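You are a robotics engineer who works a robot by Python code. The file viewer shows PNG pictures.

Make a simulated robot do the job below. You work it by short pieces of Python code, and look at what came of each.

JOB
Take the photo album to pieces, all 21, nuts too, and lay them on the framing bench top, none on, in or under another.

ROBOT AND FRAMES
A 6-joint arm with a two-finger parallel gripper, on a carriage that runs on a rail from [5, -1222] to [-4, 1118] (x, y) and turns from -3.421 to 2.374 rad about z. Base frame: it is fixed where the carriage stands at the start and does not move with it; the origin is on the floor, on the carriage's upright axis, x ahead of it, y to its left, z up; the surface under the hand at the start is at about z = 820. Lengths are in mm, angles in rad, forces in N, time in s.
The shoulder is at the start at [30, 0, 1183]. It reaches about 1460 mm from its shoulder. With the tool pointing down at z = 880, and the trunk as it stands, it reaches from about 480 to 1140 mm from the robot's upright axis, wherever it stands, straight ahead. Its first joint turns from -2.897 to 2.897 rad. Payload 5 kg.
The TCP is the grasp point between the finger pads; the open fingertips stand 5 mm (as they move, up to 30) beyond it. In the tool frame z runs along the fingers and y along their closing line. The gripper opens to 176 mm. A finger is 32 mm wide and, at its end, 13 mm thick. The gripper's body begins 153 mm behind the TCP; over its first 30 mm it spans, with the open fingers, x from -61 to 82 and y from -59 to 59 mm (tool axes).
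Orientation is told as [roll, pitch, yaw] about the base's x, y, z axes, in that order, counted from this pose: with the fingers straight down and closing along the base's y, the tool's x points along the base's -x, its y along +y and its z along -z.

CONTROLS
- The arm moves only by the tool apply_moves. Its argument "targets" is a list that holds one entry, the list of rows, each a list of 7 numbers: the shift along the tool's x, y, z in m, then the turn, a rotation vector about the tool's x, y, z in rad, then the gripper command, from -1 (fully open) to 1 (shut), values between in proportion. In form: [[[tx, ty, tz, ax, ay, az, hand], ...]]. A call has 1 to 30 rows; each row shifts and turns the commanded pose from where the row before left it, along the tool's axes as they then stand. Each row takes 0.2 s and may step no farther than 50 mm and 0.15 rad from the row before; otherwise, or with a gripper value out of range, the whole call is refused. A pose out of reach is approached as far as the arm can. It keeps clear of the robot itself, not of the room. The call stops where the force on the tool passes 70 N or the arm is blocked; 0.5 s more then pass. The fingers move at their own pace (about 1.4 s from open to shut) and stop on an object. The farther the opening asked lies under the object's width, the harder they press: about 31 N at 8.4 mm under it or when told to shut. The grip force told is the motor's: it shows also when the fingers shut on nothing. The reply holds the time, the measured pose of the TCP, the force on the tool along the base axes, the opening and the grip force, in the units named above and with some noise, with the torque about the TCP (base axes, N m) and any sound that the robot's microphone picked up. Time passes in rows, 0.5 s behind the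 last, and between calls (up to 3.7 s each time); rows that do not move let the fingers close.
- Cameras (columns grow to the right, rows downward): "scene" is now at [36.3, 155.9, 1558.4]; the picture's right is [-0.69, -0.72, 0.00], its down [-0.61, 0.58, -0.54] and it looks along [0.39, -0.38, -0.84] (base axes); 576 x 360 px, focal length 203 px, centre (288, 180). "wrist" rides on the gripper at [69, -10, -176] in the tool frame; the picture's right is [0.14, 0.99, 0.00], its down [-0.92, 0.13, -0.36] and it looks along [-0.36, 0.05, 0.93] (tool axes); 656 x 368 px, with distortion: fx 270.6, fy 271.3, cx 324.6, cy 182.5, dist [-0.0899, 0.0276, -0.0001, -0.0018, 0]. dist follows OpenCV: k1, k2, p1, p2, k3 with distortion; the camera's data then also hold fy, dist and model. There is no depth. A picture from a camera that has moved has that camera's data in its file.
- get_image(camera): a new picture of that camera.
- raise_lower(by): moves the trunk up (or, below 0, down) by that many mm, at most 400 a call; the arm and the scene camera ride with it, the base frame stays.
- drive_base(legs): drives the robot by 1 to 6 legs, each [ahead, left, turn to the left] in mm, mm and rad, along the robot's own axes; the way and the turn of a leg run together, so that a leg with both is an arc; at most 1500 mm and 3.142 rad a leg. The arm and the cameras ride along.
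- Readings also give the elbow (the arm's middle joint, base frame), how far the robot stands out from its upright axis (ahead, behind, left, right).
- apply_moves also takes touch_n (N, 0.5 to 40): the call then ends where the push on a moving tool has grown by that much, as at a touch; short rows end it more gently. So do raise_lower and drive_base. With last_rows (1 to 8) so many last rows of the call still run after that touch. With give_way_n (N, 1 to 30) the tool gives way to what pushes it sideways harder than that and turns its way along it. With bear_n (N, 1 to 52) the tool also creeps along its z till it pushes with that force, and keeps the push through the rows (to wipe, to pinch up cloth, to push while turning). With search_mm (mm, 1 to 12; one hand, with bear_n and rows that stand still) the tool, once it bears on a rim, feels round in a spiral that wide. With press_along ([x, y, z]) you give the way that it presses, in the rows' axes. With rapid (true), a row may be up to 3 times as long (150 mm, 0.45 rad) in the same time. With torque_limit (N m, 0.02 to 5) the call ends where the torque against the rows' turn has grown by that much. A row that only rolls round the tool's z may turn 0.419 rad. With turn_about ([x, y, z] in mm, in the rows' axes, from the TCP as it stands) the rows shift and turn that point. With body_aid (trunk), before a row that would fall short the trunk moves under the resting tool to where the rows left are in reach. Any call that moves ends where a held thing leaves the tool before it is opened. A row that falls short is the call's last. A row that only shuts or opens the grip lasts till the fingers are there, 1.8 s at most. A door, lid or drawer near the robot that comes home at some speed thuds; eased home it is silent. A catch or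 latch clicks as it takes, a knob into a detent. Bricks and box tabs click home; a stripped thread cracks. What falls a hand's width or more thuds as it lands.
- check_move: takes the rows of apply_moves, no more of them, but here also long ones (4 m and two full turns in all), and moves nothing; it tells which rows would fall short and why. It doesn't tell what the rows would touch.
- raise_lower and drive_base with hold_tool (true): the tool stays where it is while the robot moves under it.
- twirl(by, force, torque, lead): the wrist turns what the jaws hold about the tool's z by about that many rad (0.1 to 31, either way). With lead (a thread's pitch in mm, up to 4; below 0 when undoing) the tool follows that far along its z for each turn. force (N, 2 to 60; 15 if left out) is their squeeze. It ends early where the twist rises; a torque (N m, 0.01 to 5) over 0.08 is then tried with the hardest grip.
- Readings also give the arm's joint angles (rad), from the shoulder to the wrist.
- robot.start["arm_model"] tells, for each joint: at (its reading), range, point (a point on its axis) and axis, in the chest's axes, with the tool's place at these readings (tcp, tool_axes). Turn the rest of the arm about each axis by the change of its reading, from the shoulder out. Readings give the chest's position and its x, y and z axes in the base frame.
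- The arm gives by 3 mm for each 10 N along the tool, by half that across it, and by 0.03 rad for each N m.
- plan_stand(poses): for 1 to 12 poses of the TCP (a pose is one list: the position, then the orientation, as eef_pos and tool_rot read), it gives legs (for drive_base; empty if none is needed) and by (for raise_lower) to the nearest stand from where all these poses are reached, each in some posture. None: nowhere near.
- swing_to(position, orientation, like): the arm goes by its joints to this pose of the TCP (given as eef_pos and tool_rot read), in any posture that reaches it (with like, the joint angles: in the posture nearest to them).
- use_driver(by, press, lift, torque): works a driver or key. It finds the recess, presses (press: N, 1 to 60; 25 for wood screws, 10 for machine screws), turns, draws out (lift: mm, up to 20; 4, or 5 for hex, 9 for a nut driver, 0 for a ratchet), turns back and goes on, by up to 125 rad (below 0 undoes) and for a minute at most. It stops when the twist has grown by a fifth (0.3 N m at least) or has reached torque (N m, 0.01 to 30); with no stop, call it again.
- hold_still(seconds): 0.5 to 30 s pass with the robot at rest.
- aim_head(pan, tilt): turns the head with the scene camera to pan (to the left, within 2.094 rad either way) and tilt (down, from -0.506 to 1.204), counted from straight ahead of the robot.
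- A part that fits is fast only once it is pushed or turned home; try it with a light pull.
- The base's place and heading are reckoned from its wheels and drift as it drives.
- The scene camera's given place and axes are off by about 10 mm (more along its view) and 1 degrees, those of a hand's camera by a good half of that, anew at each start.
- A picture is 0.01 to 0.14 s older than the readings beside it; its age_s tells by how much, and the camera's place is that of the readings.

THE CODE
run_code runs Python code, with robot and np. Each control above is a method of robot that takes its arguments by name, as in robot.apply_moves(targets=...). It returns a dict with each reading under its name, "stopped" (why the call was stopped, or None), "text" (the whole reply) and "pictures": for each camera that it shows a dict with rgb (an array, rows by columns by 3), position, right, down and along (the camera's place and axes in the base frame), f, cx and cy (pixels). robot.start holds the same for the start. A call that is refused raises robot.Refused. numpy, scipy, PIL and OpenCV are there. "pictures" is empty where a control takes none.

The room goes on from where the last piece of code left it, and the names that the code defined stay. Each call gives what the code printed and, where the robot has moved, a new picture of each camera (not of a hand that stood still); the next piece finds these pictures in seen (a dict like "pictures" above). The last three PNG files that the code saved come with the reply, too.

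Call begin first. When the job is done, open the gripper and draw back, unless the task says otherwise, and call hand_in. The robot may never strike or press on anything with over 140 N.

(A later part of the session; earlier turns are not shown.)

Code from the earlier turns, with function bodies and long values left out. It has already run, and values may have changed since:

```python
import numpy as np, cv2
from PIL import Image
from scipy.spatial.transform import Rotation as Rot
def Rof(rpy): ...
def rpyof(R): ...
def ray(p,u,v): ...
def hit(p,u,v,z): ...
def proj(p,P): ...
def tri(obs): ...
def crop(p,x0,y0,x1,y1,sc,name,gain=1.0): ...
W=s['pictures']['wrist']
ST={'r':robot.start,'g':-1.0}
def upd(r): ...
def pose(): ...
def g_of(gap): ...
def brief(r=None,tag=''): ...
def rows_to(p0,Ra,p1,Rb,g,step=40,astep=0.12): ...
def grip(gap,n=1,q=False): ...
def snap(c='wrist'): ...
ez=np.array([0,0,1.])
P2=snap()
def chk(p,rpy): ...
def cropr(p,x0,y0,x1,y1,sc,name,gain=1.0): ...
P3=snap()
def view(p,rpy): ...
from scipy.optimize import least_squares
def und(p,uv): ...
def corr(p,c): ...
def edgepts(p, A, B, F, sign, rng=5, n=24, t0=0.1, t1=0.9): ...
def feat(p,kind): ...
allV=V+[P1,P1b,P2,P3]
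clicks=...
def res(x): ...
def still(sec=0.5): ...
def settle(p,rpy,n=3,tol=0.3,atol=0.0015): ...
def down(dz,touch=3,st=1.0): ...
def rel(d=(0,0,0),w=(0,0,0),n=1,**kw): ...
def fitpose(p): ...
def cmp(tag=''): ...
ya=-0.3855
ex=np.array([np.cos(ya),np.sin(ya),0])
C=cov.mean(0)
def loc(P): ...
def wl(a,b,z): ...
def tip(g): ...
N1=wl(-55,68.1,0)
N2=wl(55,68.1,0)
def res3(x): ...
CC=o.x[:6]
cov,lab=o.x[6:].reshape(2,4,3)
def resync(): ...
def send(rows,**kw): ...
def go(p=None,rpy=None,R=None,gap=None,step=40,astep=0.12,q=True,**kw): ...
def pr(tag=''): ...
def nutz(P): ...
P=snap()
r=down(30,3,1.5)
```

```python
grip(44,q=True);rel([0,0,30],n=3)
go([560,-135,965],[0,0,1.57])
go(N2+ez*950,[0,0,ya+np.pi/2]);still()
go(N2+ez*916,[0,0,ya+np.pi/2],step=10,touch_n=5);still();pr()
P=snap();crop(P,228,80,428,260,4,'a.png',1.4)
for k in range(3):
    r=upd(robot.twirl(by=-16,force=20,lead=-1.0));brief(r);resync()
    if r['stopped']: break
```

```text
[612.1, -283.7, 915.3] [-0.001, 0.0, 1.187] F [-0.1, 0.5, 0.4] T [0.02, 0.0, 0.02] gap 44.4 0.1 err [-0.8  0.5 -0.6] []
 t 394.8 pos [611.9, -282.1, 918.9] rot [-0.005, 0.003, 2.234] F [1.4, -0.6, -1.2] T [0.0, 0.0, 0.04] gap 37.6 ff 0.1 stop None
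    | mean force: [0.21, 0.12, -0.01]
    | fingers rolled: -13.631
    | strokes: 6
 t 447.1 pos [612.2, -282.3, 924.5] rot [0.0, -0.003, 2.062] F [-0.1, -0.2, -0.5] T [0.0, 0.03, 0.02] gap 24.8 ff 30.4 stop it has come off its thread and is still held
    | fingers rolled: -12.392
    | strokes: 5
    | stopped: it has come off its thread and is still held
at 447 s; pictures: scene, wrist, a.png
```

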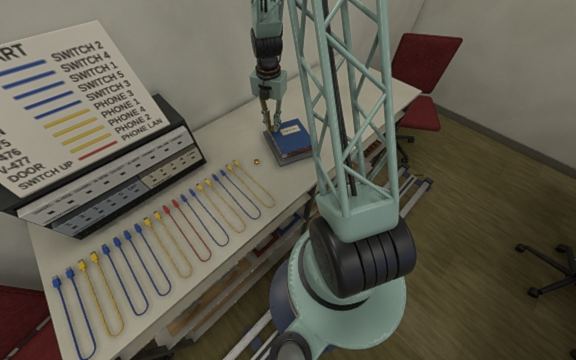

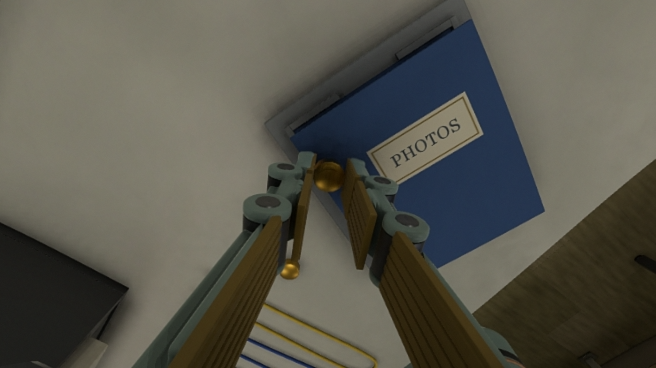

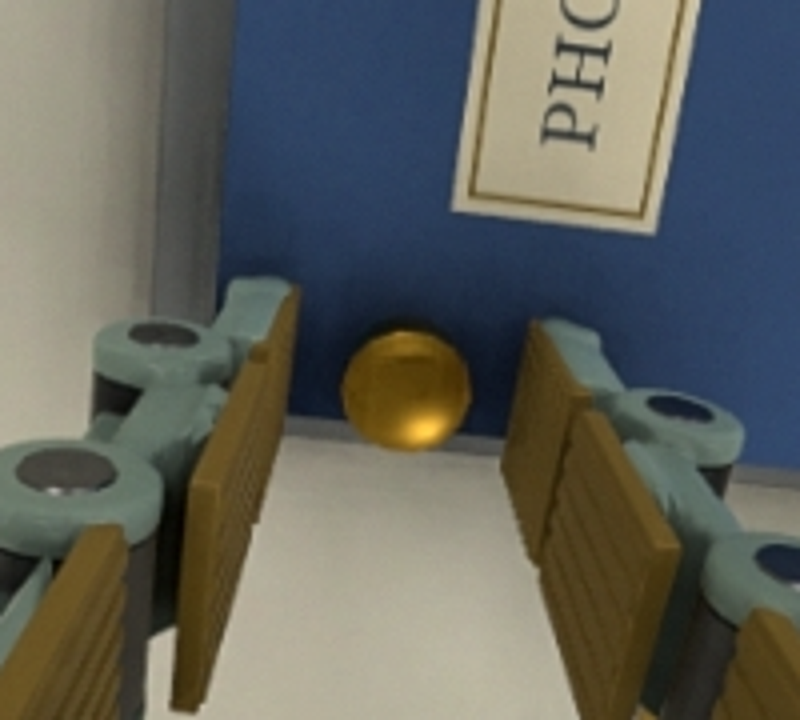

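```python
ST['g']=1.0
r=rel([0,0,20],n=8,touch_n=8);pr(r['stopped'])
rel([0,0,25],n=2)
go([500,-130,965],[0,0,1.57])
go([500,-130,872],[0,0,1.57]);still();pr()
r=down(30,3,1.5);pr(r['stopped'])
grip(44,q=True);rel([0,0,30],n=3)
go([520,-150,1000],[0,0,1.57])
go([620,-700,1200],[0,0,0],gap=176);still();SA=snap()
go([620,-700,1200],[0,0,-1.57]);still();SB=snap()
Image.fromarray(np.vstack([SA['rgb'],SB['rgb']])).resize((984,1104),Image.BICUBIC).save('a.png')
```

```text
None [611.7, -283.0, 945.5] [0.0, -0.003, 2.062] F [0.4, -0.6, -0.9] T [-0.03, -0.05, 0.0] gap 24.8 30.6 err [-0.4 -0.6  0.9] []
 [501.7, -130.8, 871.2] [-0.003, 0.002, 1.57] F [0.4, 0.3, -0.9] T [0.01, 0.01, 0.02] gap 24.8 30.4 err [ 1.4 -0.7 -0.7] []
stopped in row 14: the force on the tool changed by as much as was asked; the commanded pose now lies on the row's line, as far along as the tool got [499.0, -130.8, 851.2] [-0.005, 0.002, 1.57] F [0.1, -0.4, 1.8] T [0.02, 0.0, -0.01] gap 24.8 30.8 err [-1.2 -0.7  0. ] []
at 467 s; pictures: scene, wrist, a.png
```

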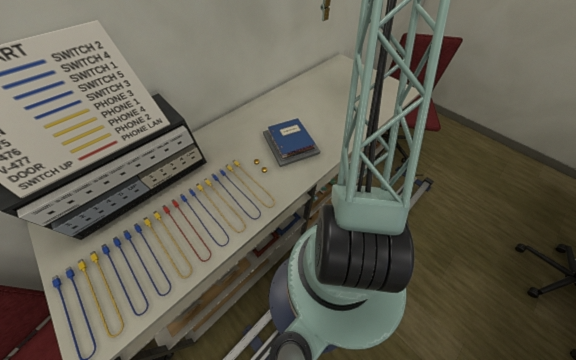

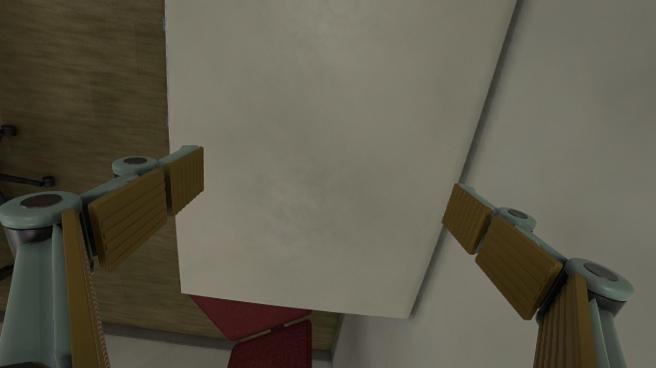

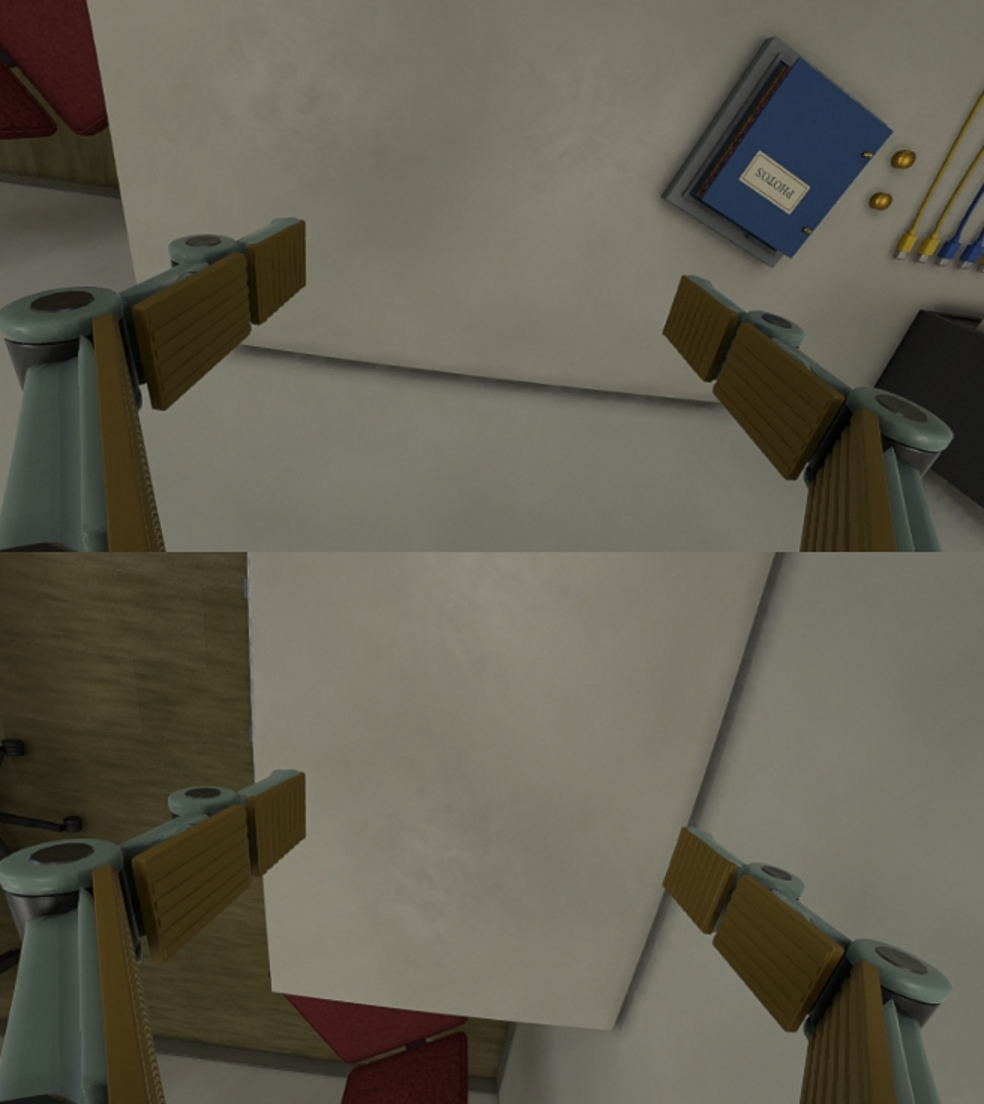

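```python
qa,qb=corr(SA,CC),corr(SB,CC)
for uv in [(181,293),(408,318),(165,5),(515,5),(464,170)]: print(uv,hit(qb,*uv,820).round())
for uv in [(60,5),(85,160),(170,229),(470,266),(442,133),(512,25),(517,177),(613,207),(583,257),(603,172)]: print(uv,hit(qa,*uv,820).round())
for x in [395,610,825]:
    for y in [-1120,-930,-740,-560]:
        print(x,y,end=' ');chk([x,y,835],[0,0,0])
```

```text
(181, 293) [  285. -1215.   820.]
(408, 318) [  924. -1232.   820.]
(165, 5) [ 306. -534.  820.]
(515, 5) [ 948. -453.  820.]
(464, 170) [ 943. -781.  820.]
(60, 5) [  465. -1213.   820.]
(85, 160) [  766. -1228.   820.]
(170, 229) [  923. -1047.   820.]
(470, 266) [ 951. -284.  820.]
(442, 133) [ 623. -455.  820.]
(512, 25) [ 404. -370.  820.]
(517, 177) [ 699. -251.  820.]
(613, 207) [746.  32. 820.]
(583, 257) [897.  27. 820.]
(603, 172) [662. -41. 820.]
395 -1120 would fall short: row 1 (row 1: the arm is stretched; short by 102.0 mm and 0.262 rad; no clear posture reaches the last pose from here; it does with the tool turned by [-0.524, 0.0, 0.0] rad about the base axes; with body_aid the robot looks for a place from which the rows are in reach)
395 -930 every row is in reach
395 -740 every row is in reach
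395 -560 every row is in reach
610 -1120 would fall short: row 1 (row 1: the arm is stretched; short by 221.0 mm and 0.628 rad; no clear posture reaches the last pose from here; with body_aid the robot looks for a place from which the rows are in reach)
610 -930 every row is in reach
610 -740 every row is in reach
610 -560 every row is in reach
825 -1120 would fall short: row 1 (row 1: joint 3 at its end (1 is at the shoulder); short by 348.0 mm and 0.908 rad; no clear posture reaches the last pose from here; with body_aid the robot looks for a place from which the rows are in reach)
825 -930 would fall short: row 1 (row 1: the arm is stretched; short by 161.0 mm and 0.524 rad; no clear posture reaches the last pose from here; with body_aid the robot looks for a place from which the rows are in reach)
825 -740 every row is in reach
825 -560 every row is in reach
at 467 s; pictures: scene, wrist
```

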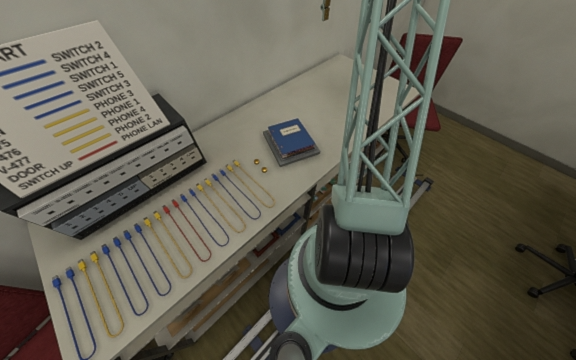

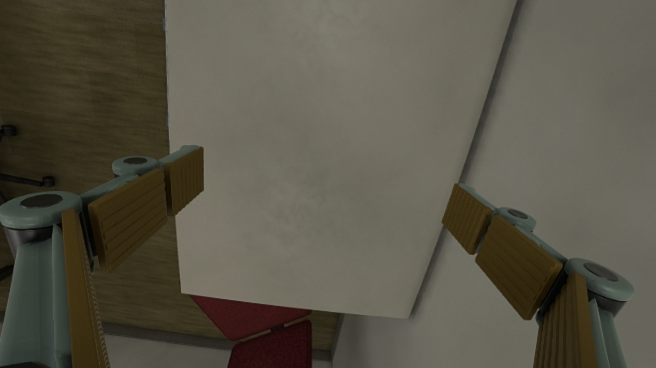

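```python
def ortho(q,O,U,Vv,ur,vr,res):
    us=np.arange(ur[0],ur[1],res);vs=np.arange(vr[1],vr[0],-res)
    G=O[None,None]+us[None,:,None]*U+vs[:,None,None]*Vv
    uv=proj(q,G.reshape(-1,3)).reshape(len(vs),len(us),2).astype(np.float32)
    return cv2.remap(q['rgb'],uv[...,0],uv[...,1],cv2.INTER_CUBIC),us,vs
go(wl(0,-150,1000),[0,0,ya+np.pi/2])
go(wl(0,-95,900),[0,-0.85,ya+np.pi/2]);still();P4=snap();pr()
go(wl(0,-150,1000),[0,0,ya+np.pi/2])
q3=fitpose(P3)[1];q4=fitpose(P4)[1]
print(q4['position'],corr(P4,CC)['position'])
ims=[]
for q,b in [(q3,78),(q4,-78)]:
    im,us,vs=ortho(q,wl(0,b,0),ex,ez,(-120,120),(815,900),0.2)
    im=np.clip(im*1.8,0,255).astype(np.uint8)
    for z in range(820,900,10):
        y=int((900-z)/0.2);cv2.line(im,(0,y),(40,y),(255,0,0),1);cv2.putText(im,str(z),(42,y+4),0,0.45,(255,0,0),1)
    ims.append(im)
Image.fromarray(np.vstack(ims)).save('a.png')
cropr(P4,170,60,500,260,4,'b.png',1.6)
```

```text
[500.2, -414.8, 902.5] [-0.003, -0.855, 1.188] F [0.0, 0.0, -0.2] T [-0.03, -0.02, 0.03] gap 176.0 0.0 err [-0.4 -0.   2.1] []
[ 444.43640708 -584.33227814  964.17660189] [ 445.21335981 -585.72252006  964.40202149]
at 477 s; pictures: scene, wrist, a.png, b.png
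```

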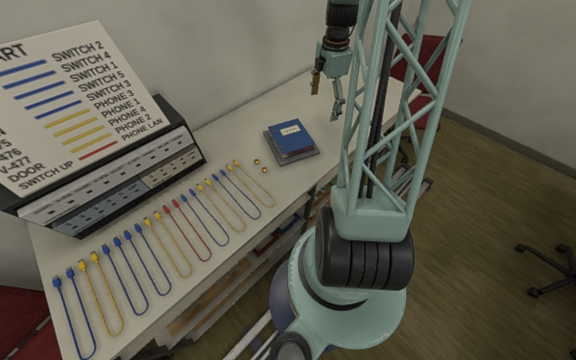

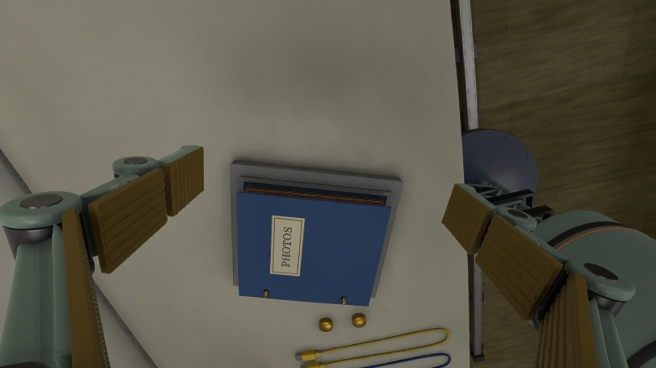

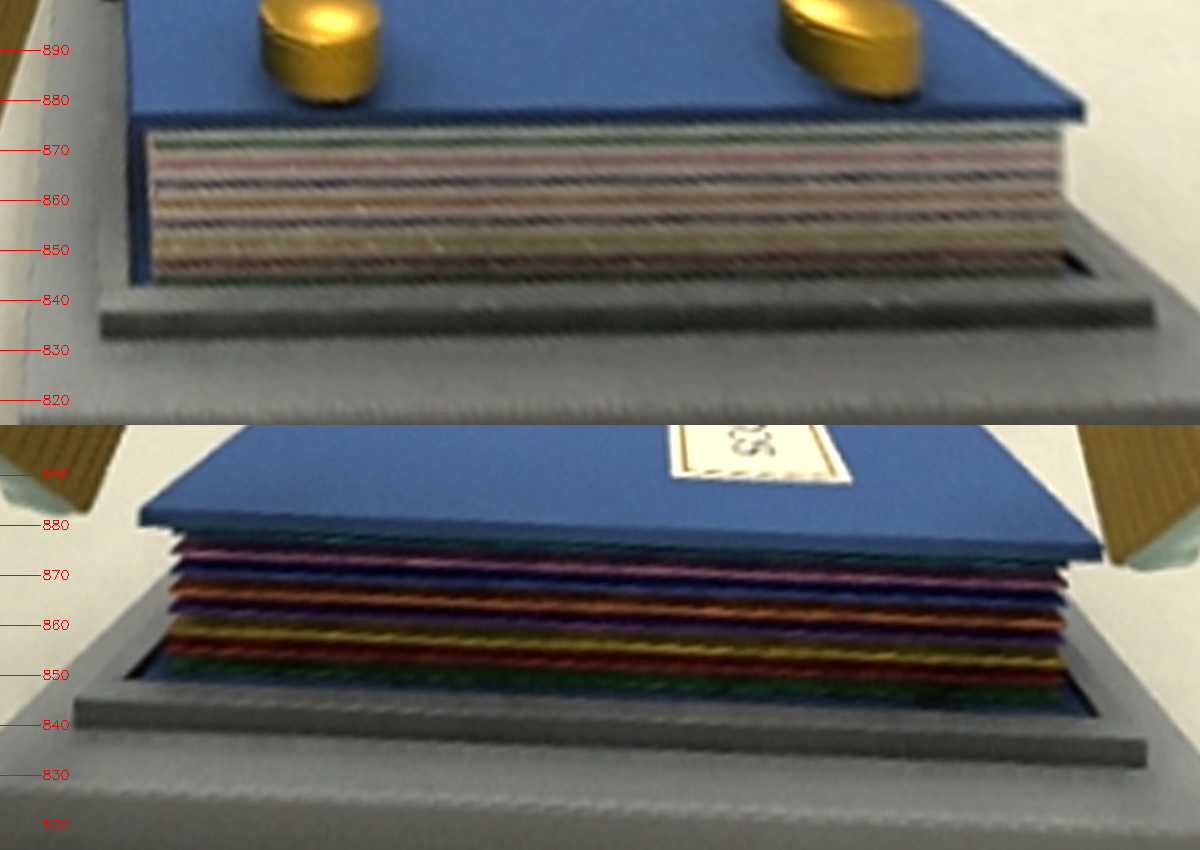

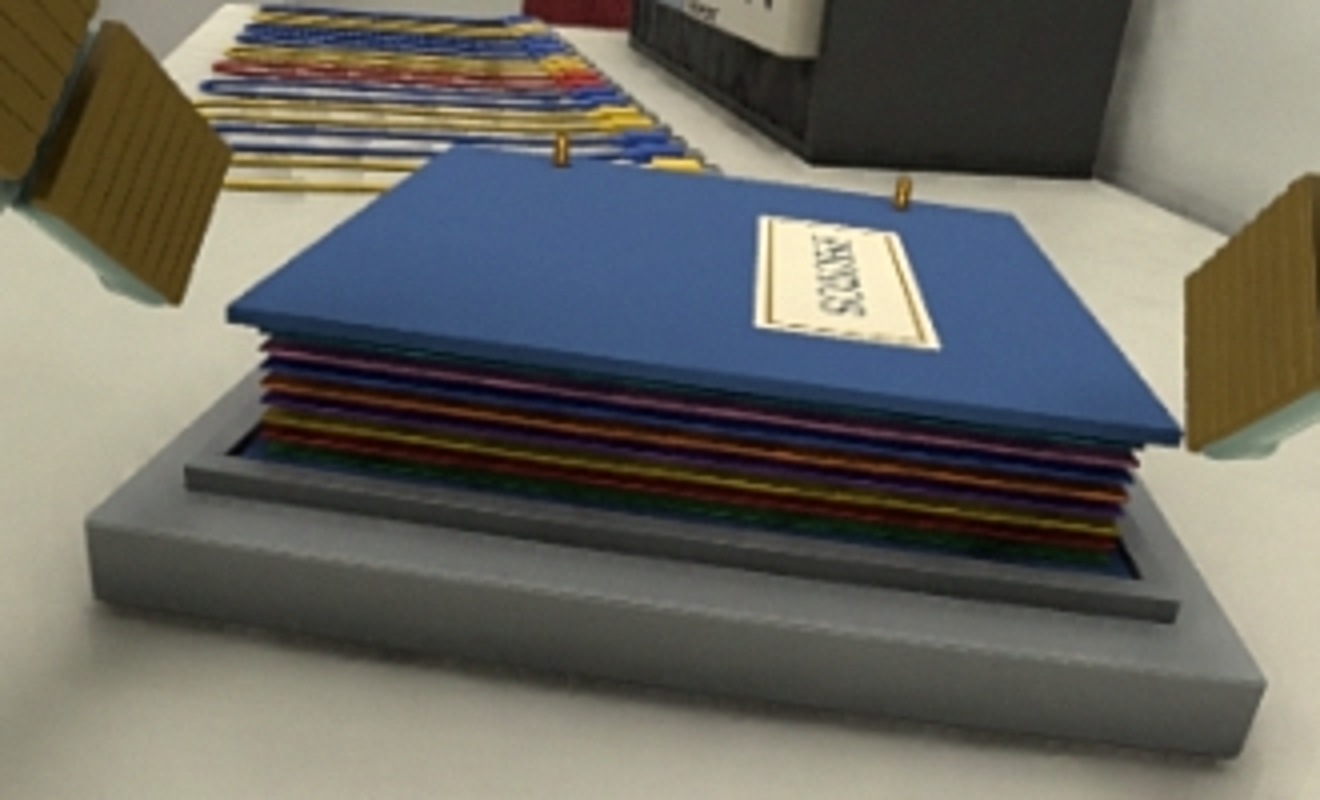

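```python
V2=[]
for a,b,z,yw,pt in [(0,-120,1000,0,0),(30,110,1000,0,0),(110,0,1000,0,0),(-30,0,1080,0,0),(100,0,1000,np.pi/2,0),(0,90,1000,np.pi/2,0),(0,-50,980,np.pi/2,-0.4),(-70,-30,1020,np.pi/2,0),(0,40,1000,-np.pi/2,-0.3),(90,-40,1020,-np.pi/2,0),(0,0,930,0,0)]:
    go(wl(a,b,z),[0,pt,ya+yw]);still();P=snap();V2.append((P,pose()))
im=np.vstack([np.hstack([cv2.resize(V2[min(i*3+j,10)][0]['rgb'],(437,245),interpolation=cv2.INTER_AREA) for j in range(3)]) for i in range(4)])
Image.fromarray(im).save('a.png')
```

```text
t 498.6 pos [509.4, -306.0, 1007.9] rot [0.175, -0.163, 2.84] F [0.0, -0.2, -0.2] T [-0.04, 0.05, 0.0] gap 176.0 ff 0.0 stop None
    | out of reach, approached as far as the arm can: row 15 (row 15: joint 6 at its end (1 is at the shoulder); short by 2.0 mm and 0.07 rad)
    | joints allow a turn about the tool's z of: [5.934, 0.0]
 t 499.7 pos [511.5, -308.0, 1008.0] rot [0.193, -0.155, 2.883] F [0.6, 0.0, 0.3] T [0.0, 0.02, -0.03] gap 176.0 ff 0.0 stop None
    | out of reach, approached as far as the arm can: row 1 (row 1: joint 6 at its end (1 is at the shoulder); short by 6.0 mm and 0.07 rad)
    | joints allow a turn about the tool's z of: [5.934, 0.0]
 t 500.7 pos [511.7, -308.7, 1004.6] rot [0.204, -0.154, 2.934] F [-0.1, -0.1, 0.5] T [0.01, -0.03, 0.01] gap 176.0 ff 0.0 stop None
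    | out of reach, approached as far as the arm can: row 1 (row 1: joint 6 at its end (1 is at the shoulder); short by 2.0 mm and 0.07 rad)
    | joints allow a turn about the tool's z of: [5.934, 0.0]
at 501 s; pictures: scene, wrist, a.png
```

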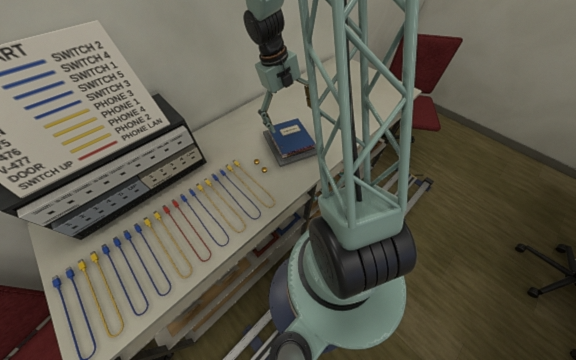

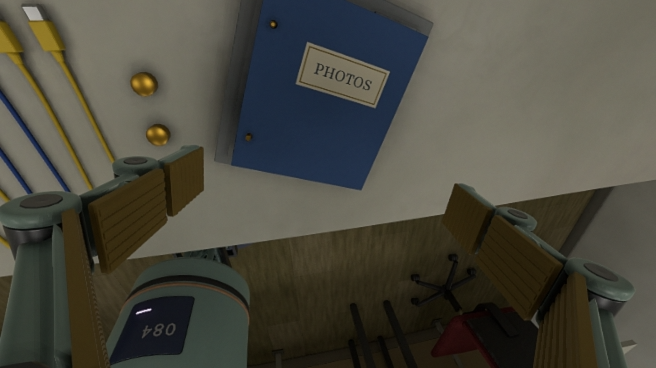

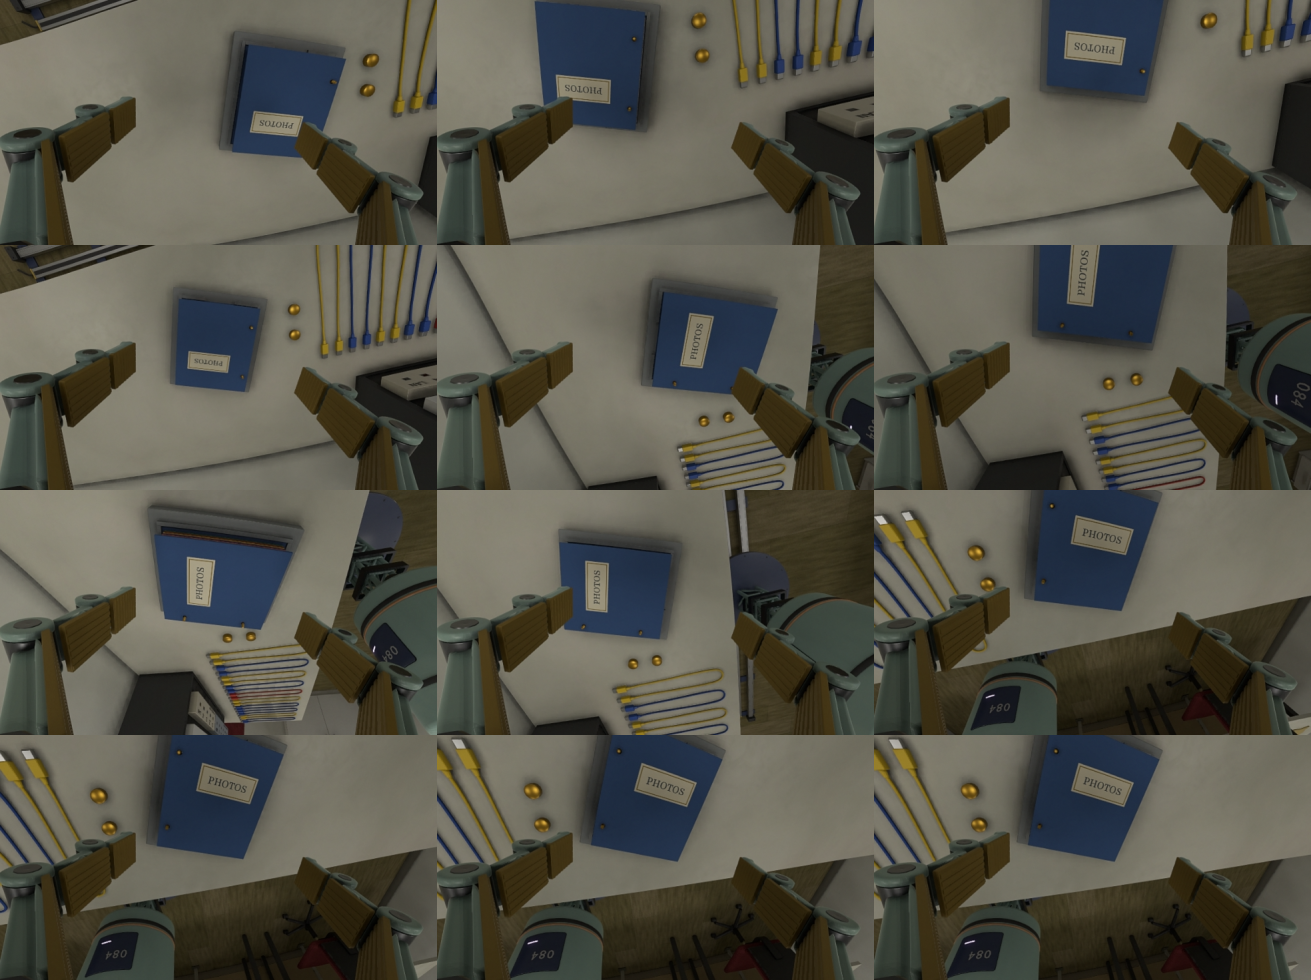

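```python
def rows_to(p0,Ra,p1,Rb,g,step=40,astep=0.12):
    e0,e1=rpyof(Ra),rpyof(Rb)
    n=int(max(1,np.ceil(np.linalg.norm(p1-p0)/step),np.ceil(np.linalg.norm(e1-e0)/astep)))
    rows=[];Rc=Ra.copy()
    for i in range(n):
        Rn=Rof(e0+(e1-e0)*(i+1)/n)
        rows.append([*(Rc.T@((p1-p0)/n)/1000),*Rot.from_matrix(Rc.T@Rn).as_rotvec(),g]);Rc=Rn
    return rows
go(wl(0,0,1000),[0,0,ya]);still()
go(wl(0,0,930),[0,0,ya]);still();P5=snap();pr()
FM=np.zeros((368,656),np.uint8)
cv2.fillPoly(FM,[np.array([(0,192),(100,180),(108,152),(160,152),(195,140),(209,144),(209,194),(172,222),(112,280),(114,368),(0,368)]),np.array([(455,178),(495,200),(535,208),(545,240),(640,275),(640,368),(528,368),(528,325),(470,262),(436,224)])],1)
def unmasked(pts):
    if len(pts)==0: return pts
    return pts[FM[pts[:,1].round().astype(int),pts[:,0].round().astype(int)]==0]
def labcorners(p):
    im=p['rgb'].astype(float);q=corr(p,CC);g=proj(q,lab)
    m=((im[...,0]>im[...,2])&(im[...,0]>55)).astype(np.uint8)
    m=cv2.morphologyEx(m,cv2.MORPH_CLOSE,np.ones((3,3),np.uint8))
    cs,_=cv2.findContours(m,cv2.RETR_LIST,cv2.CHAIN_APPROX_NONE)
    A=abs(cv2.contourArea(g.astype(np.float32)))
    for c in cs:
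        if 0.8<cv2.contourArea(c)/A<1.2 and np.linalg.norm(c[:,0].mean(0)-g.mean(0))<20:
            return c[:,0].mean(0)-g.mean(0)
    return None
AV=allV[:7]+[P2,P3,P4,P5,W,SA]+[v[0] for v in V2[:10]]
print([None if labcorners(p) is None else labcorners(p).round(1).tolist() for p in AV])
```

```text
[533.3, -327.1, 928.4] [-0.001, -0.003, -0.387] F [-0.5, 0.3, 0.5] T [0.04, -0.05, 0.01] gap 176.0 0.2 err [-2.9 -0.5 -1.5] []
[[0.4, -0.5], [-0.8, -0.4], [0.6, -0.3], [0.2, -0.6], [0.1, -0.1], [-0.0, -0.1], [-0.3, 0.1], [-3.6, -1.6], [-1.1, -1.0], [-4.7, -0.6], [-1.2, 2.5], [-1.4, 6.5], [-1.1, 7.8], None, [-14.0, 9.4], [3.4, 0.0], [-1.6, 1.1], [-0.9, 3.5], [2.7, 3.2], [-1.4, -0.9], [-2.2, -1.1], [1.6, -0.8], [1.3, -2.4]]
at 509 s; pictures: scene, wrist
```

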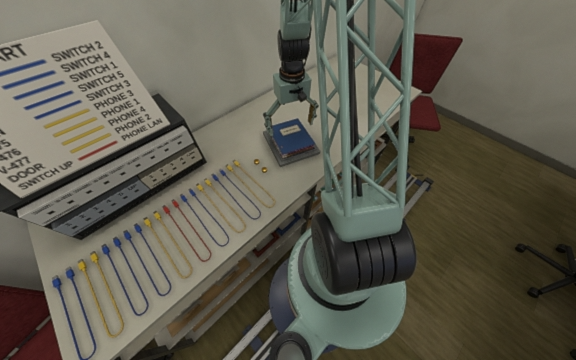

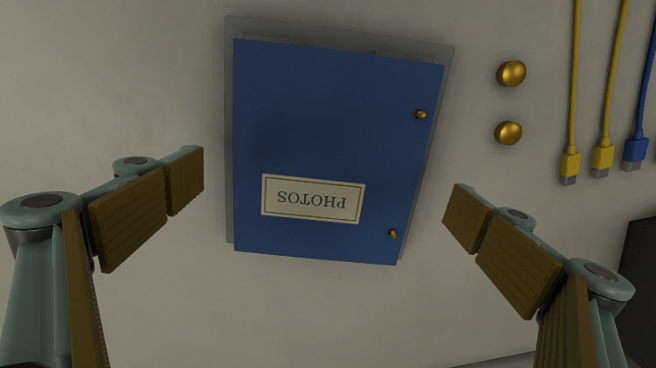

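```python
TOOLCAM=None
p0,Ra=pose();Bc=np.c_[P5['right'],P5['down'],P5['along']]
TCPcam=Bc.T@(p0-P5['position']);Rtc=Ra.T@Bc   # tcp in nominal camera frame, camera axes in tool
def tcp_of(p): 
    B=np.c_[p['right'],p['down'],p['along']];U,_,Vt=np.linalg.svd(B);B=U@Vt
    return np.array(p['position'])+B@TCPcam, B@Rtc.T
def camv(p,d,cc=None):
    q=corr(p,CC if cc is None else cc);t,_=tcp_of(p);R=Rot.from_rotvec(d[3:]).as_matrix()
    q['position']=t+d[:3]+R@(q['position']-t)
    for k in('right','down','along'): q[k]=R@q[k]
    return q
def model(m):
    c=np.array([m[0],m[1],881.7]);e1=np.array([np.cos(m[2]),np.sin(m[2]),0]);e2=np.array([-e1[1],e1[0],0])
    cv=np.array([c+a*m[3]/2*e1+b*m[4]/2*e2 for a,b in[(-1,-1),(-1,1),(1,1),(1,-1)]])
    lb=np.array([c+a*e1+b*e2+0.2*ez for a,b in[(m[5],m[7]),(m[5],m[8]),(m[6],m[8]),(m[6],m[7])]])
    return cv,lb
m=np.array([C[0],C[1],ya,188,162,10,50.5,-56,35])
cen=[(p,proj(corr(p,CC),lab).mean(0)+labcorners(p)) for i,p in enumerate(AV) if labcorners(p) is not None and i!=14]
def r0(x):
    cv,lb=model(np.r_[x[6:9],m[3:]])
    return np.concatenate([proj(corr(p,x[:6]),lb).mean(0)-uv for p,uv in cen]+[(proj(corr(p,x[:6]),cv)-np.array(k)).ravel() for p,k in zip(allV,clicks)]+[x[:3]/5,x[3:6]/0.02])
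o=least_squares(r0,np.r_[CC,m[:3]],loss='soft_l1');print(o.x,np.median(abs(o.fun)))
CC=o.x[:6];m[:3]=o.x[6:9]
D=np.zeros((len(AV),6))
for it in range(3):
    cov,lab=model(m);obs=[]
    for vi,p in enumerate(AV):
        q=camv(p,D[vi])
        for k,(Q,kind) in enumerate([(cov,'blue'),(lab,'label')]):
            F=feat(p,kind)
            for e in range(4):
                A_,B_=Q[e],Q[(e+1)%4]
                if k==0:
                    out=(A_+B_)/2-Q.mean(0);out/=np.linalg.norm(out)
                    if (q['position']-A_)@out>0: continue
                pts=unmasked(edgepts(q,A_,B_,F,Q.mean(0),rng=[4,2.5,2][it] if k==0 else [3,2,1.5][it],n=16))
                if len(pts)>5: obs.append((vi,k,e,und(p,pts)))
    def r1(x):
        P=model(x[6:15]);Dd=x[15:].reshape(-1,6)
        qs=[camv(p,d,x[:6]) for p,d in zip(AV,Dd)];out=[x[:3]/4,x[3:6]/0.01,(Dd/[1,1,1,.004,.004,.004]).ravel()]
        for vi,k,e,xy in obs:
            q=qs[vi];B=np.c_[q['right'],q['down'],q['along']]
            l=np.cross((P[k][e]-q['position'])@B,(P[k][(e+1)%4]-q['position'])@B);l/=np.linalg.norm(l[:2])
            out.append((xy@l[:2]+l[2])*270/0.6)
        return np.concatenate(out)
    o=least_squares(r1,np.r_[CC,m,D.ravel()],loss='soft_l1',max_nfev=12,x_scale='jac')
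    CC=o.x[:6];m=o.x[6:15];D=o.x[15:].reshape(-1,6)
    print(CC.round(4),m.round(4),np.median(abs(o.fun[150:]))*.6)
print(np.c_[D[:,:3].round(1),(D[:,3:]*1000).round(1)])
```

```text
[-4.52072366e+00 -8.88064569e-01  8.21103655e-01  3.57010311e-03
  6.47414553e-03 -7.35729228e-03  5.37048869e+02 -3.26874231e+02
 -3.51320018e-01] 0.5353661793823221
[-4.3597e+00 -1.1213e+00  8.9480e-01  3.1000e-03  7.2000e-03 -7.3000e-03] [ 5.370988e+02 -3.269855e+02 -3.514000e-01  1.881127e+02  1.621502e+02
  9.983600e+00  5.037430e+01 -5.532660e+01  3.523980e+01] 0.0876538528395096
[-4.7001e+00 -2.0688e+00  1.4698e+00  5.0000e-04  9.0000e-03 -8.5000e-03] [ 5.372229e+02 -3.270230e+02 -3.498000e-01  1.877880e+02  1.618773e+02
  9.955500e+00  5.028300e+01 -5.525380e+01  3.515280e+01] 0.09576750564456857
[-4.6527e+00 -2.1092e+00  1.4491e+00  3.0000e-04  8.8000e-03 -8.4000e-03] [ 5.372295e+02 -3.270198e+02 -3.500000e-01  1.877931e+02  1.618976e+02
  9.955800e+00  5.028530e+01 -5.526120e+01  3.515330e+01] 0.10022078179375407
[[-0.5 -0.1 -0.2 -1.5  3.4  0.3]
 [ 0.   0.8  0.2 -0.5 -0.4  2.1]
 [ 0.5 -0.1  0.1 -1.2 -0.4  1.7]
 [ 0.9 -0.6  0.  -0.3  0.4  1.6]
 [ 0.1 -0.3 -0.7  0.  -0.1  0.5]
 [ 0.5 -0.3 -0.5 -1.3 -1.3  1.1]
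 [ 0.1  0.1  0.4 -0.1 -1.8  0.1]
 [-0.1 -0.9  2.3  0.4  3.3  1.9]
 [-0.3 -0.6  2.  -0.2 -0.8 -0.7]
 [-0.7  1.6 -0.4 -1.5 -1.  -0.3]
 [-0.4  0.9 -1.4  0.2  0.  -0. ]
 [-0.2 -0.1 -0.   1.1  3.7 -0.5]
 [ 0.2  0.4 -0.1  0.2  0.5 -0.5]
 [-1.3 -0.1 -0.5  0.6  2.1 -0.3]
 [ 0.7 -0.2 -0.4 -1.7  1.2  0.6]
 [ 0.4 -0.2 -0.3  0.3 -0.2 -2.3]
 [-0.6  0.3  0.4  1.   0.1 -0.5]
 [-0.1 -0.2 -0.5 -0.9  1.4 -1.7]
 [ 0.4  0.5  0.4 -0.1  0.5  0.7]
 [-0.1  0.3  0.2  1.2  0.6 -1.3]
 [-0.2 -1.1  0.  -0.6  0.3 -1.1]
 [ 0.9 -0.1  0.6  1.9  1.5  1. ]
 [-0.5  0.4  0.5 -0.2  3.  -0. ]]
at 509 s; pictures: none, as the robot has not moved
```

```python
cov,lab=model(m);ya=m[2]
ex=np.array([np.cos(ya),np.sin(ya),0]);ey=np.array([-np.sin(ya),np.cos(ya),0]);C=np.array([m[0],m[1],0.])
QS=[camv(p,d) for p,d in zip(AV,D)]
ims=[]
for q,b in [(QS[8],78),(QS[9],-78)]:
    im,us,vs=ortho(q,wl(0,b,0),ex,ez,(-120,120),(815,900),0.2)
    im=np.clip(im*1.8,0,255).astype(np.uint8)
    for z in range(820,900,10):
        y=int((900-z)/0.2);cv2.line(im,(0,y),(40,y),(255,0,0),1);cv2.putText(im,str(z),(42,y+4),0,0.45,(255,0,0),1)
    ims.append(im)
Image.fromarray(np.vstack(ims)).save('a.png')
def topim(q,z,res=0.4,R=125,gain=1.8):
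    im,us,vs=ortho(q,wl(0,0,z),ex,ey,(-R,R),(-R,R),res)
    im=np.clip(im*gain,0,255).astype(np.uint8)
    for t in range(-120,121,20):
        x=int((t+R)/res);cv2.line(im,(x,0),(x,8),(255,0,0),1);cv2.putText(im,str(t),(x-12,20),0,0.35,(255,0,0),1)
        y=int((R-t)/res);cv2.line(im,(0,y),(8,y),(255,0,0),1);cv2.putText(im,str(t),(10,y+4),0,0.35,(255,0,0),1)
    return im
Image.fromarray(np.vstack([np.hstack([topim(QS[i],840) for i in r]) for r in[(10,12),(0,17)]])).save('b.png')
print(tri([(QS[9],170+(1320-88)/4-.5,60+(800-522)/4-.5),(QS[10],226,15)]))
```

```text
(array([ 394.35673802, -381.63675118,  840.10442457]), [array([-0.2, -0. ]), array([-0.1, -0.2])])
at 509 s; pictures: a.png, b.png
```

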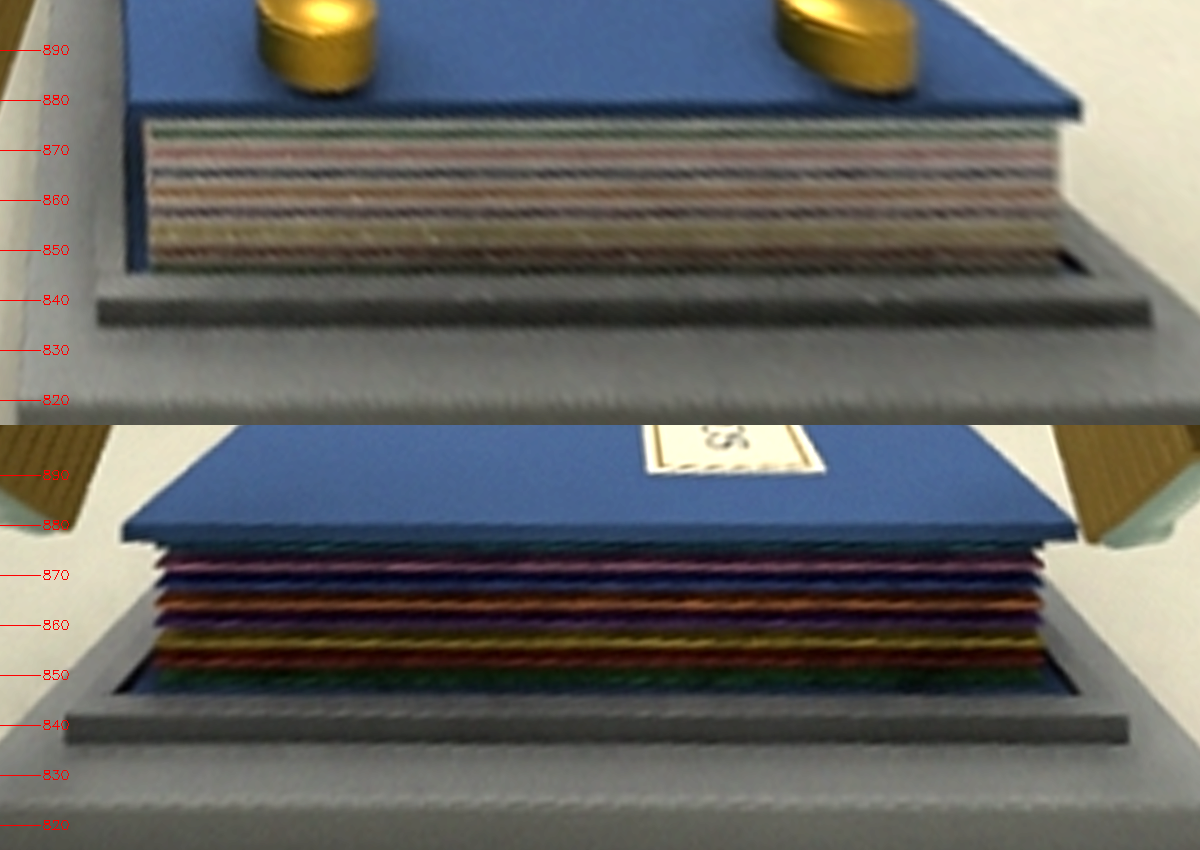

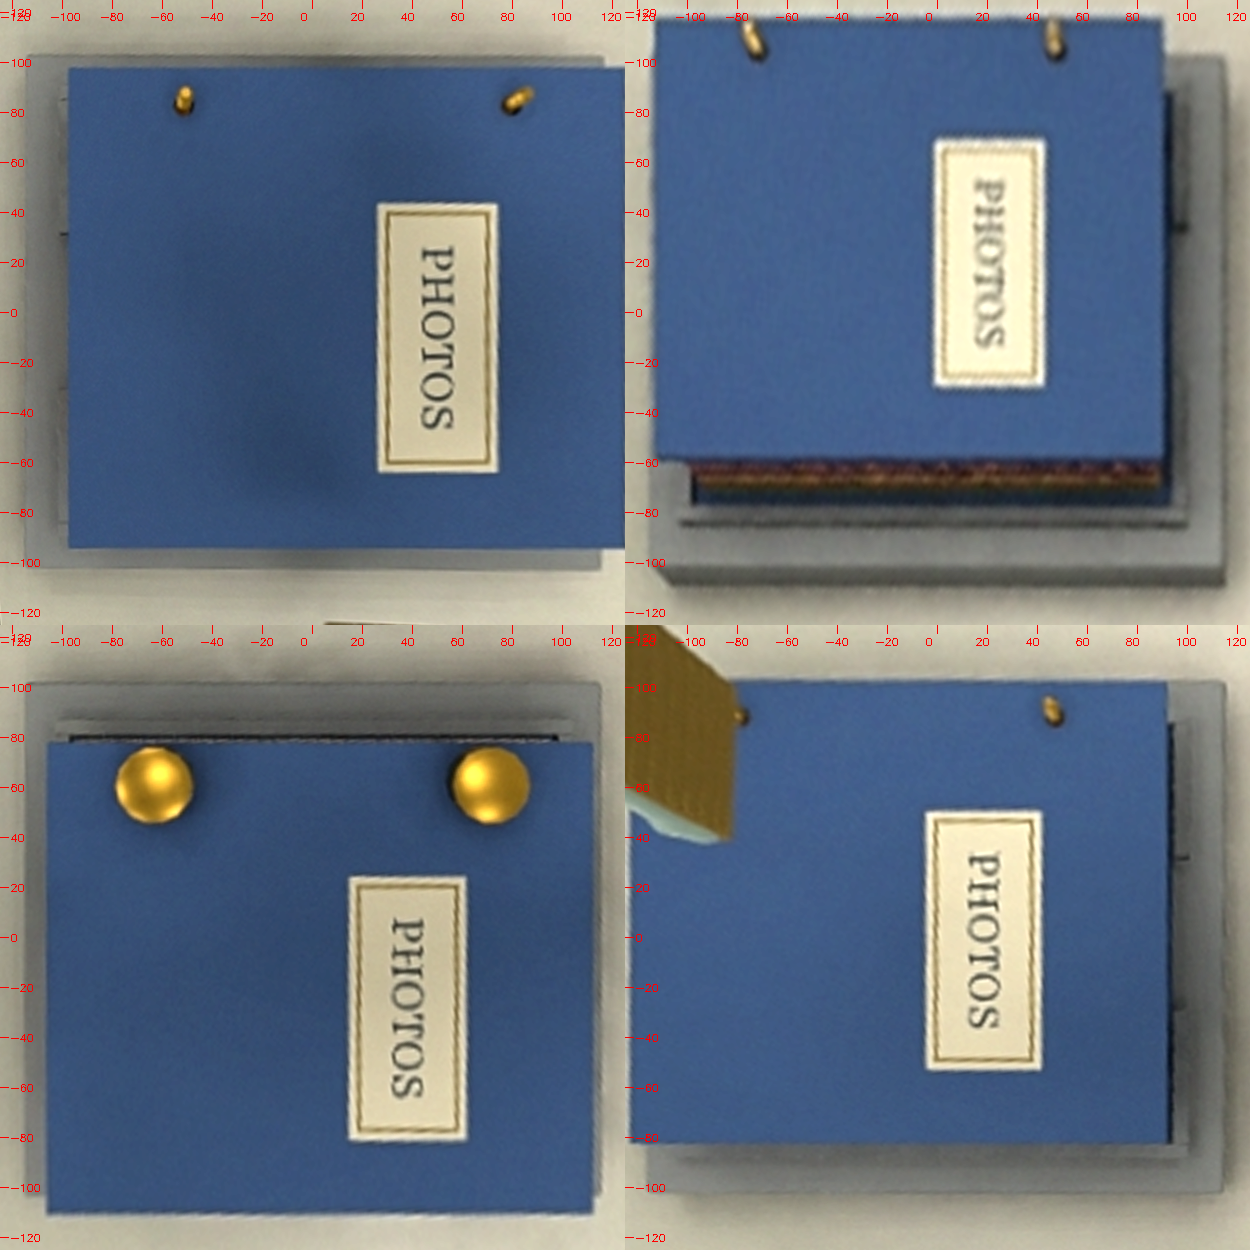

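```python
def rect(a0,a1,b0,b1,z): return np.array([wl(a0,b0,z),wl(a0,b1,z),wl(a1,b1,z),wl(a1,b0,z)])
def fmask(p):
    im=cv2.GaussianBlur(p['rgb'],(3,3),0).astype(float)
    g=ST['r']['finger_gap'];t,R=tcp_of(p);q=corr(p,CC);M=np.zeros((368,656),np.uint8);tp=tip(g)
    for s_ in(-1,1):
        for (y0,y1,z0,z1,xw) in[(g/2-1,g/2+16,tp+1,tp-35,18),(g/2-1,g/2+30,tp-25,tp-95,20),(min(g/2,30)-1,g/2+30,tp-85,tp-140,20)]:
            Pn=np.array([t+R@[x,s_*y,z] for x in(-xw,xw) for y in(y0,y1) for z in(z0,z1)])
            cv2.fillConvexPoly(M,cv2.convexHull(np.clip(proj(q,Pn),-2000,2000).astype(np.int32)),1)
    return cv2.dilate(M,np.ones((7,7),np.uint8))
def vfit(p,shapes,rngs=(5,2.5,1.5),prior=(2,2,2,.008,.008,.008),dbg=None):
    d=np.zeros(6);M=fmask(p)
    for rng in rngs:
        q=camv(p,d);ob=[]
        for Q,F,edges in shapes:
            for e in edges:
                pts=edgepts(q,Q[e],Q[(e+1)%4],F,Q.mean(0),rng=rng,n=50,t0=.04,t1=.96)
                if len(pts): pts=pts[M[pts[:,1].round().astype(int),pts[:,0].round().astype(int)]==0]
                if len(pts)>5: ob.append((Q[e],Q[(e+1)%4],und(p,pts),pts))
        def rs(d):
            q2=camv(p,d);B=np.c_[q2['right'],q2['down'],q2['along']];out=[d/np.array(prior)]
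            for A_,B_,xy,_ in ob:
                l=np.cross((A_-q2['position'])@B,(B_-q2['position'])@B);l/=np.linalg.norm(l[:2]);out.append((xy@l[:2]+l[2])*270/0.4)
            return np.concatenate(out)
        o=least_squares(rs,d,loss='cauchy' if rng<3 else 'soft_l1',x_scale=prior);d=o.x
    t,R=tcp_of(p)
    if dbg:
        im=cv2.resize(np.clip(p['rgb']*1.6,0,255).astype(np.uint8),None,fx=2,fy=2,interpolation=cv2.INTER_CUBIC)
        for _,_,_,pts in ob:
            for u,v in pts: cv2.circle(im,(int(u*2+1),int(v*2+1)),1,(255,0,0),-1)
        Image.fromarray(im).save(dbg)
    return dict(t=t+d[:3],R=Rot.from_rotvec(d[3:]).as_matrix()@R,q=camv(p,d),d=d,res=np.median(abs(o.fun[6:]))*.4,n=len(o.fun)-6)
def tips(f,g): return loc([f['t']+f['R']@[0,s_*g/2,tip(g)] for s_ in(-1,1)])
def coverfit(dbg=None):
    P=snap();return vfit(P,[(cov,feat(P,'blue'),range(4)),(lab,feat(P,'label'),range(4))],dbg=dbg)
go(wl(0,0,915),[0,0,ya],gap=146);still()
for k in range(3):
    r=down(24,5,1.5);still();f=coverfit('a.png');pr();print('  tips',tips(f,ST['r']['finger_gap']).round(2).tolist(),rpyof(f['R']).round(4),f['res'],f['n'])
    rel([0,0,-1.5]);still();f=coverfit();pr();print('  tips',tips(f,ST['r']['finger_gap']).round(2).tolist(),rpyof(f['R']).round(4),f['res'],f['n'])
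    rel([0,0,8])
```

```text
[538.4, -325.2, 897.2] [-0.002, -0.002, -0.352] F [-0.6, -0.1, 0.1] T [0.06, -0.03, 0.05] gap 145.9 0.1 err [1.4 1.7 0.4] []
  tips [[-1.3, -71.73, 879.91], [-1.26, 74.18, 879.77]] [-0.0009 -0.0014 -0.3503] 0.09986094163362161 261
 [538.0, -325.3, 896.9] [-0.002, -0.004, -0.352] F [1.5, -2.3, 5.1] T [-0.05, 0.01, -0.04] gap 146.3 1.5 err [1.  1.6 1.6] []
  tips [[-1.58, -72.37, 879.79], [-1.36, 73.94, 879.44]] [-0.0023 -0.0031 -0.3515] 0.09991139565620616 261
 [536.8, -325.8, 896.3] [-0.002, -0.002, -0.352] F [-0.3, -0.3, 0.3] T [0.02, 0.0, 0.05] gap 146.0 0.3 err [-0.3  0.9  0. ] []
  tips [[-2.61, -72.55, 879.91], [-2.35, 73.45, 879.61]] [-0.002  -0.0023 -0.3518] 0.10020163139332364 261
 [536.8, -325.8, 896.3] [-0.002, -0.002, -0.352] F [0.8, -0.2, 3.4] T [0.04, 0.0, 0.01] gap 146.0 0.4 err [-0.3  0.9  1.5] []
  tips [[-2.62, -72.56, 879.89], [-2.36, 73.45, 879.54]] [-0.0024 -0.0024 -0.3517] 0.10055232422673532 261
 [537.0, -326.1, 896.5] [-0.002, -0.004, -0.352] F [-0.8, -0.9, 0.9] T [0.01, -0.02, -0.01] gap 146.0 0.1 err [-0.1  0.3  0. ] []
  tips [[-2.94, -72.45, 879.92], [-2.62, 73.56, 879.6]] [-0.0022 -0.0025 -0.3522] 0.1001041843069185 261
 [537.0, -326.1, 896.4] [-0.002, -0.002, -0.352] F [0.4, 0.4, 2.5] T [0.03, -0.02, -0.02] gap 146.0 0.3 err [-0.1  0.3  1.4] []
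  tips [[-2.94, -72.47, 879.86], [-2.63, 73.54, 879.57]] [-0.002  -0.0023 -0.3521] 0.09953466295804438 261
at 524 s; pictures: scene, wrist, a.png
```

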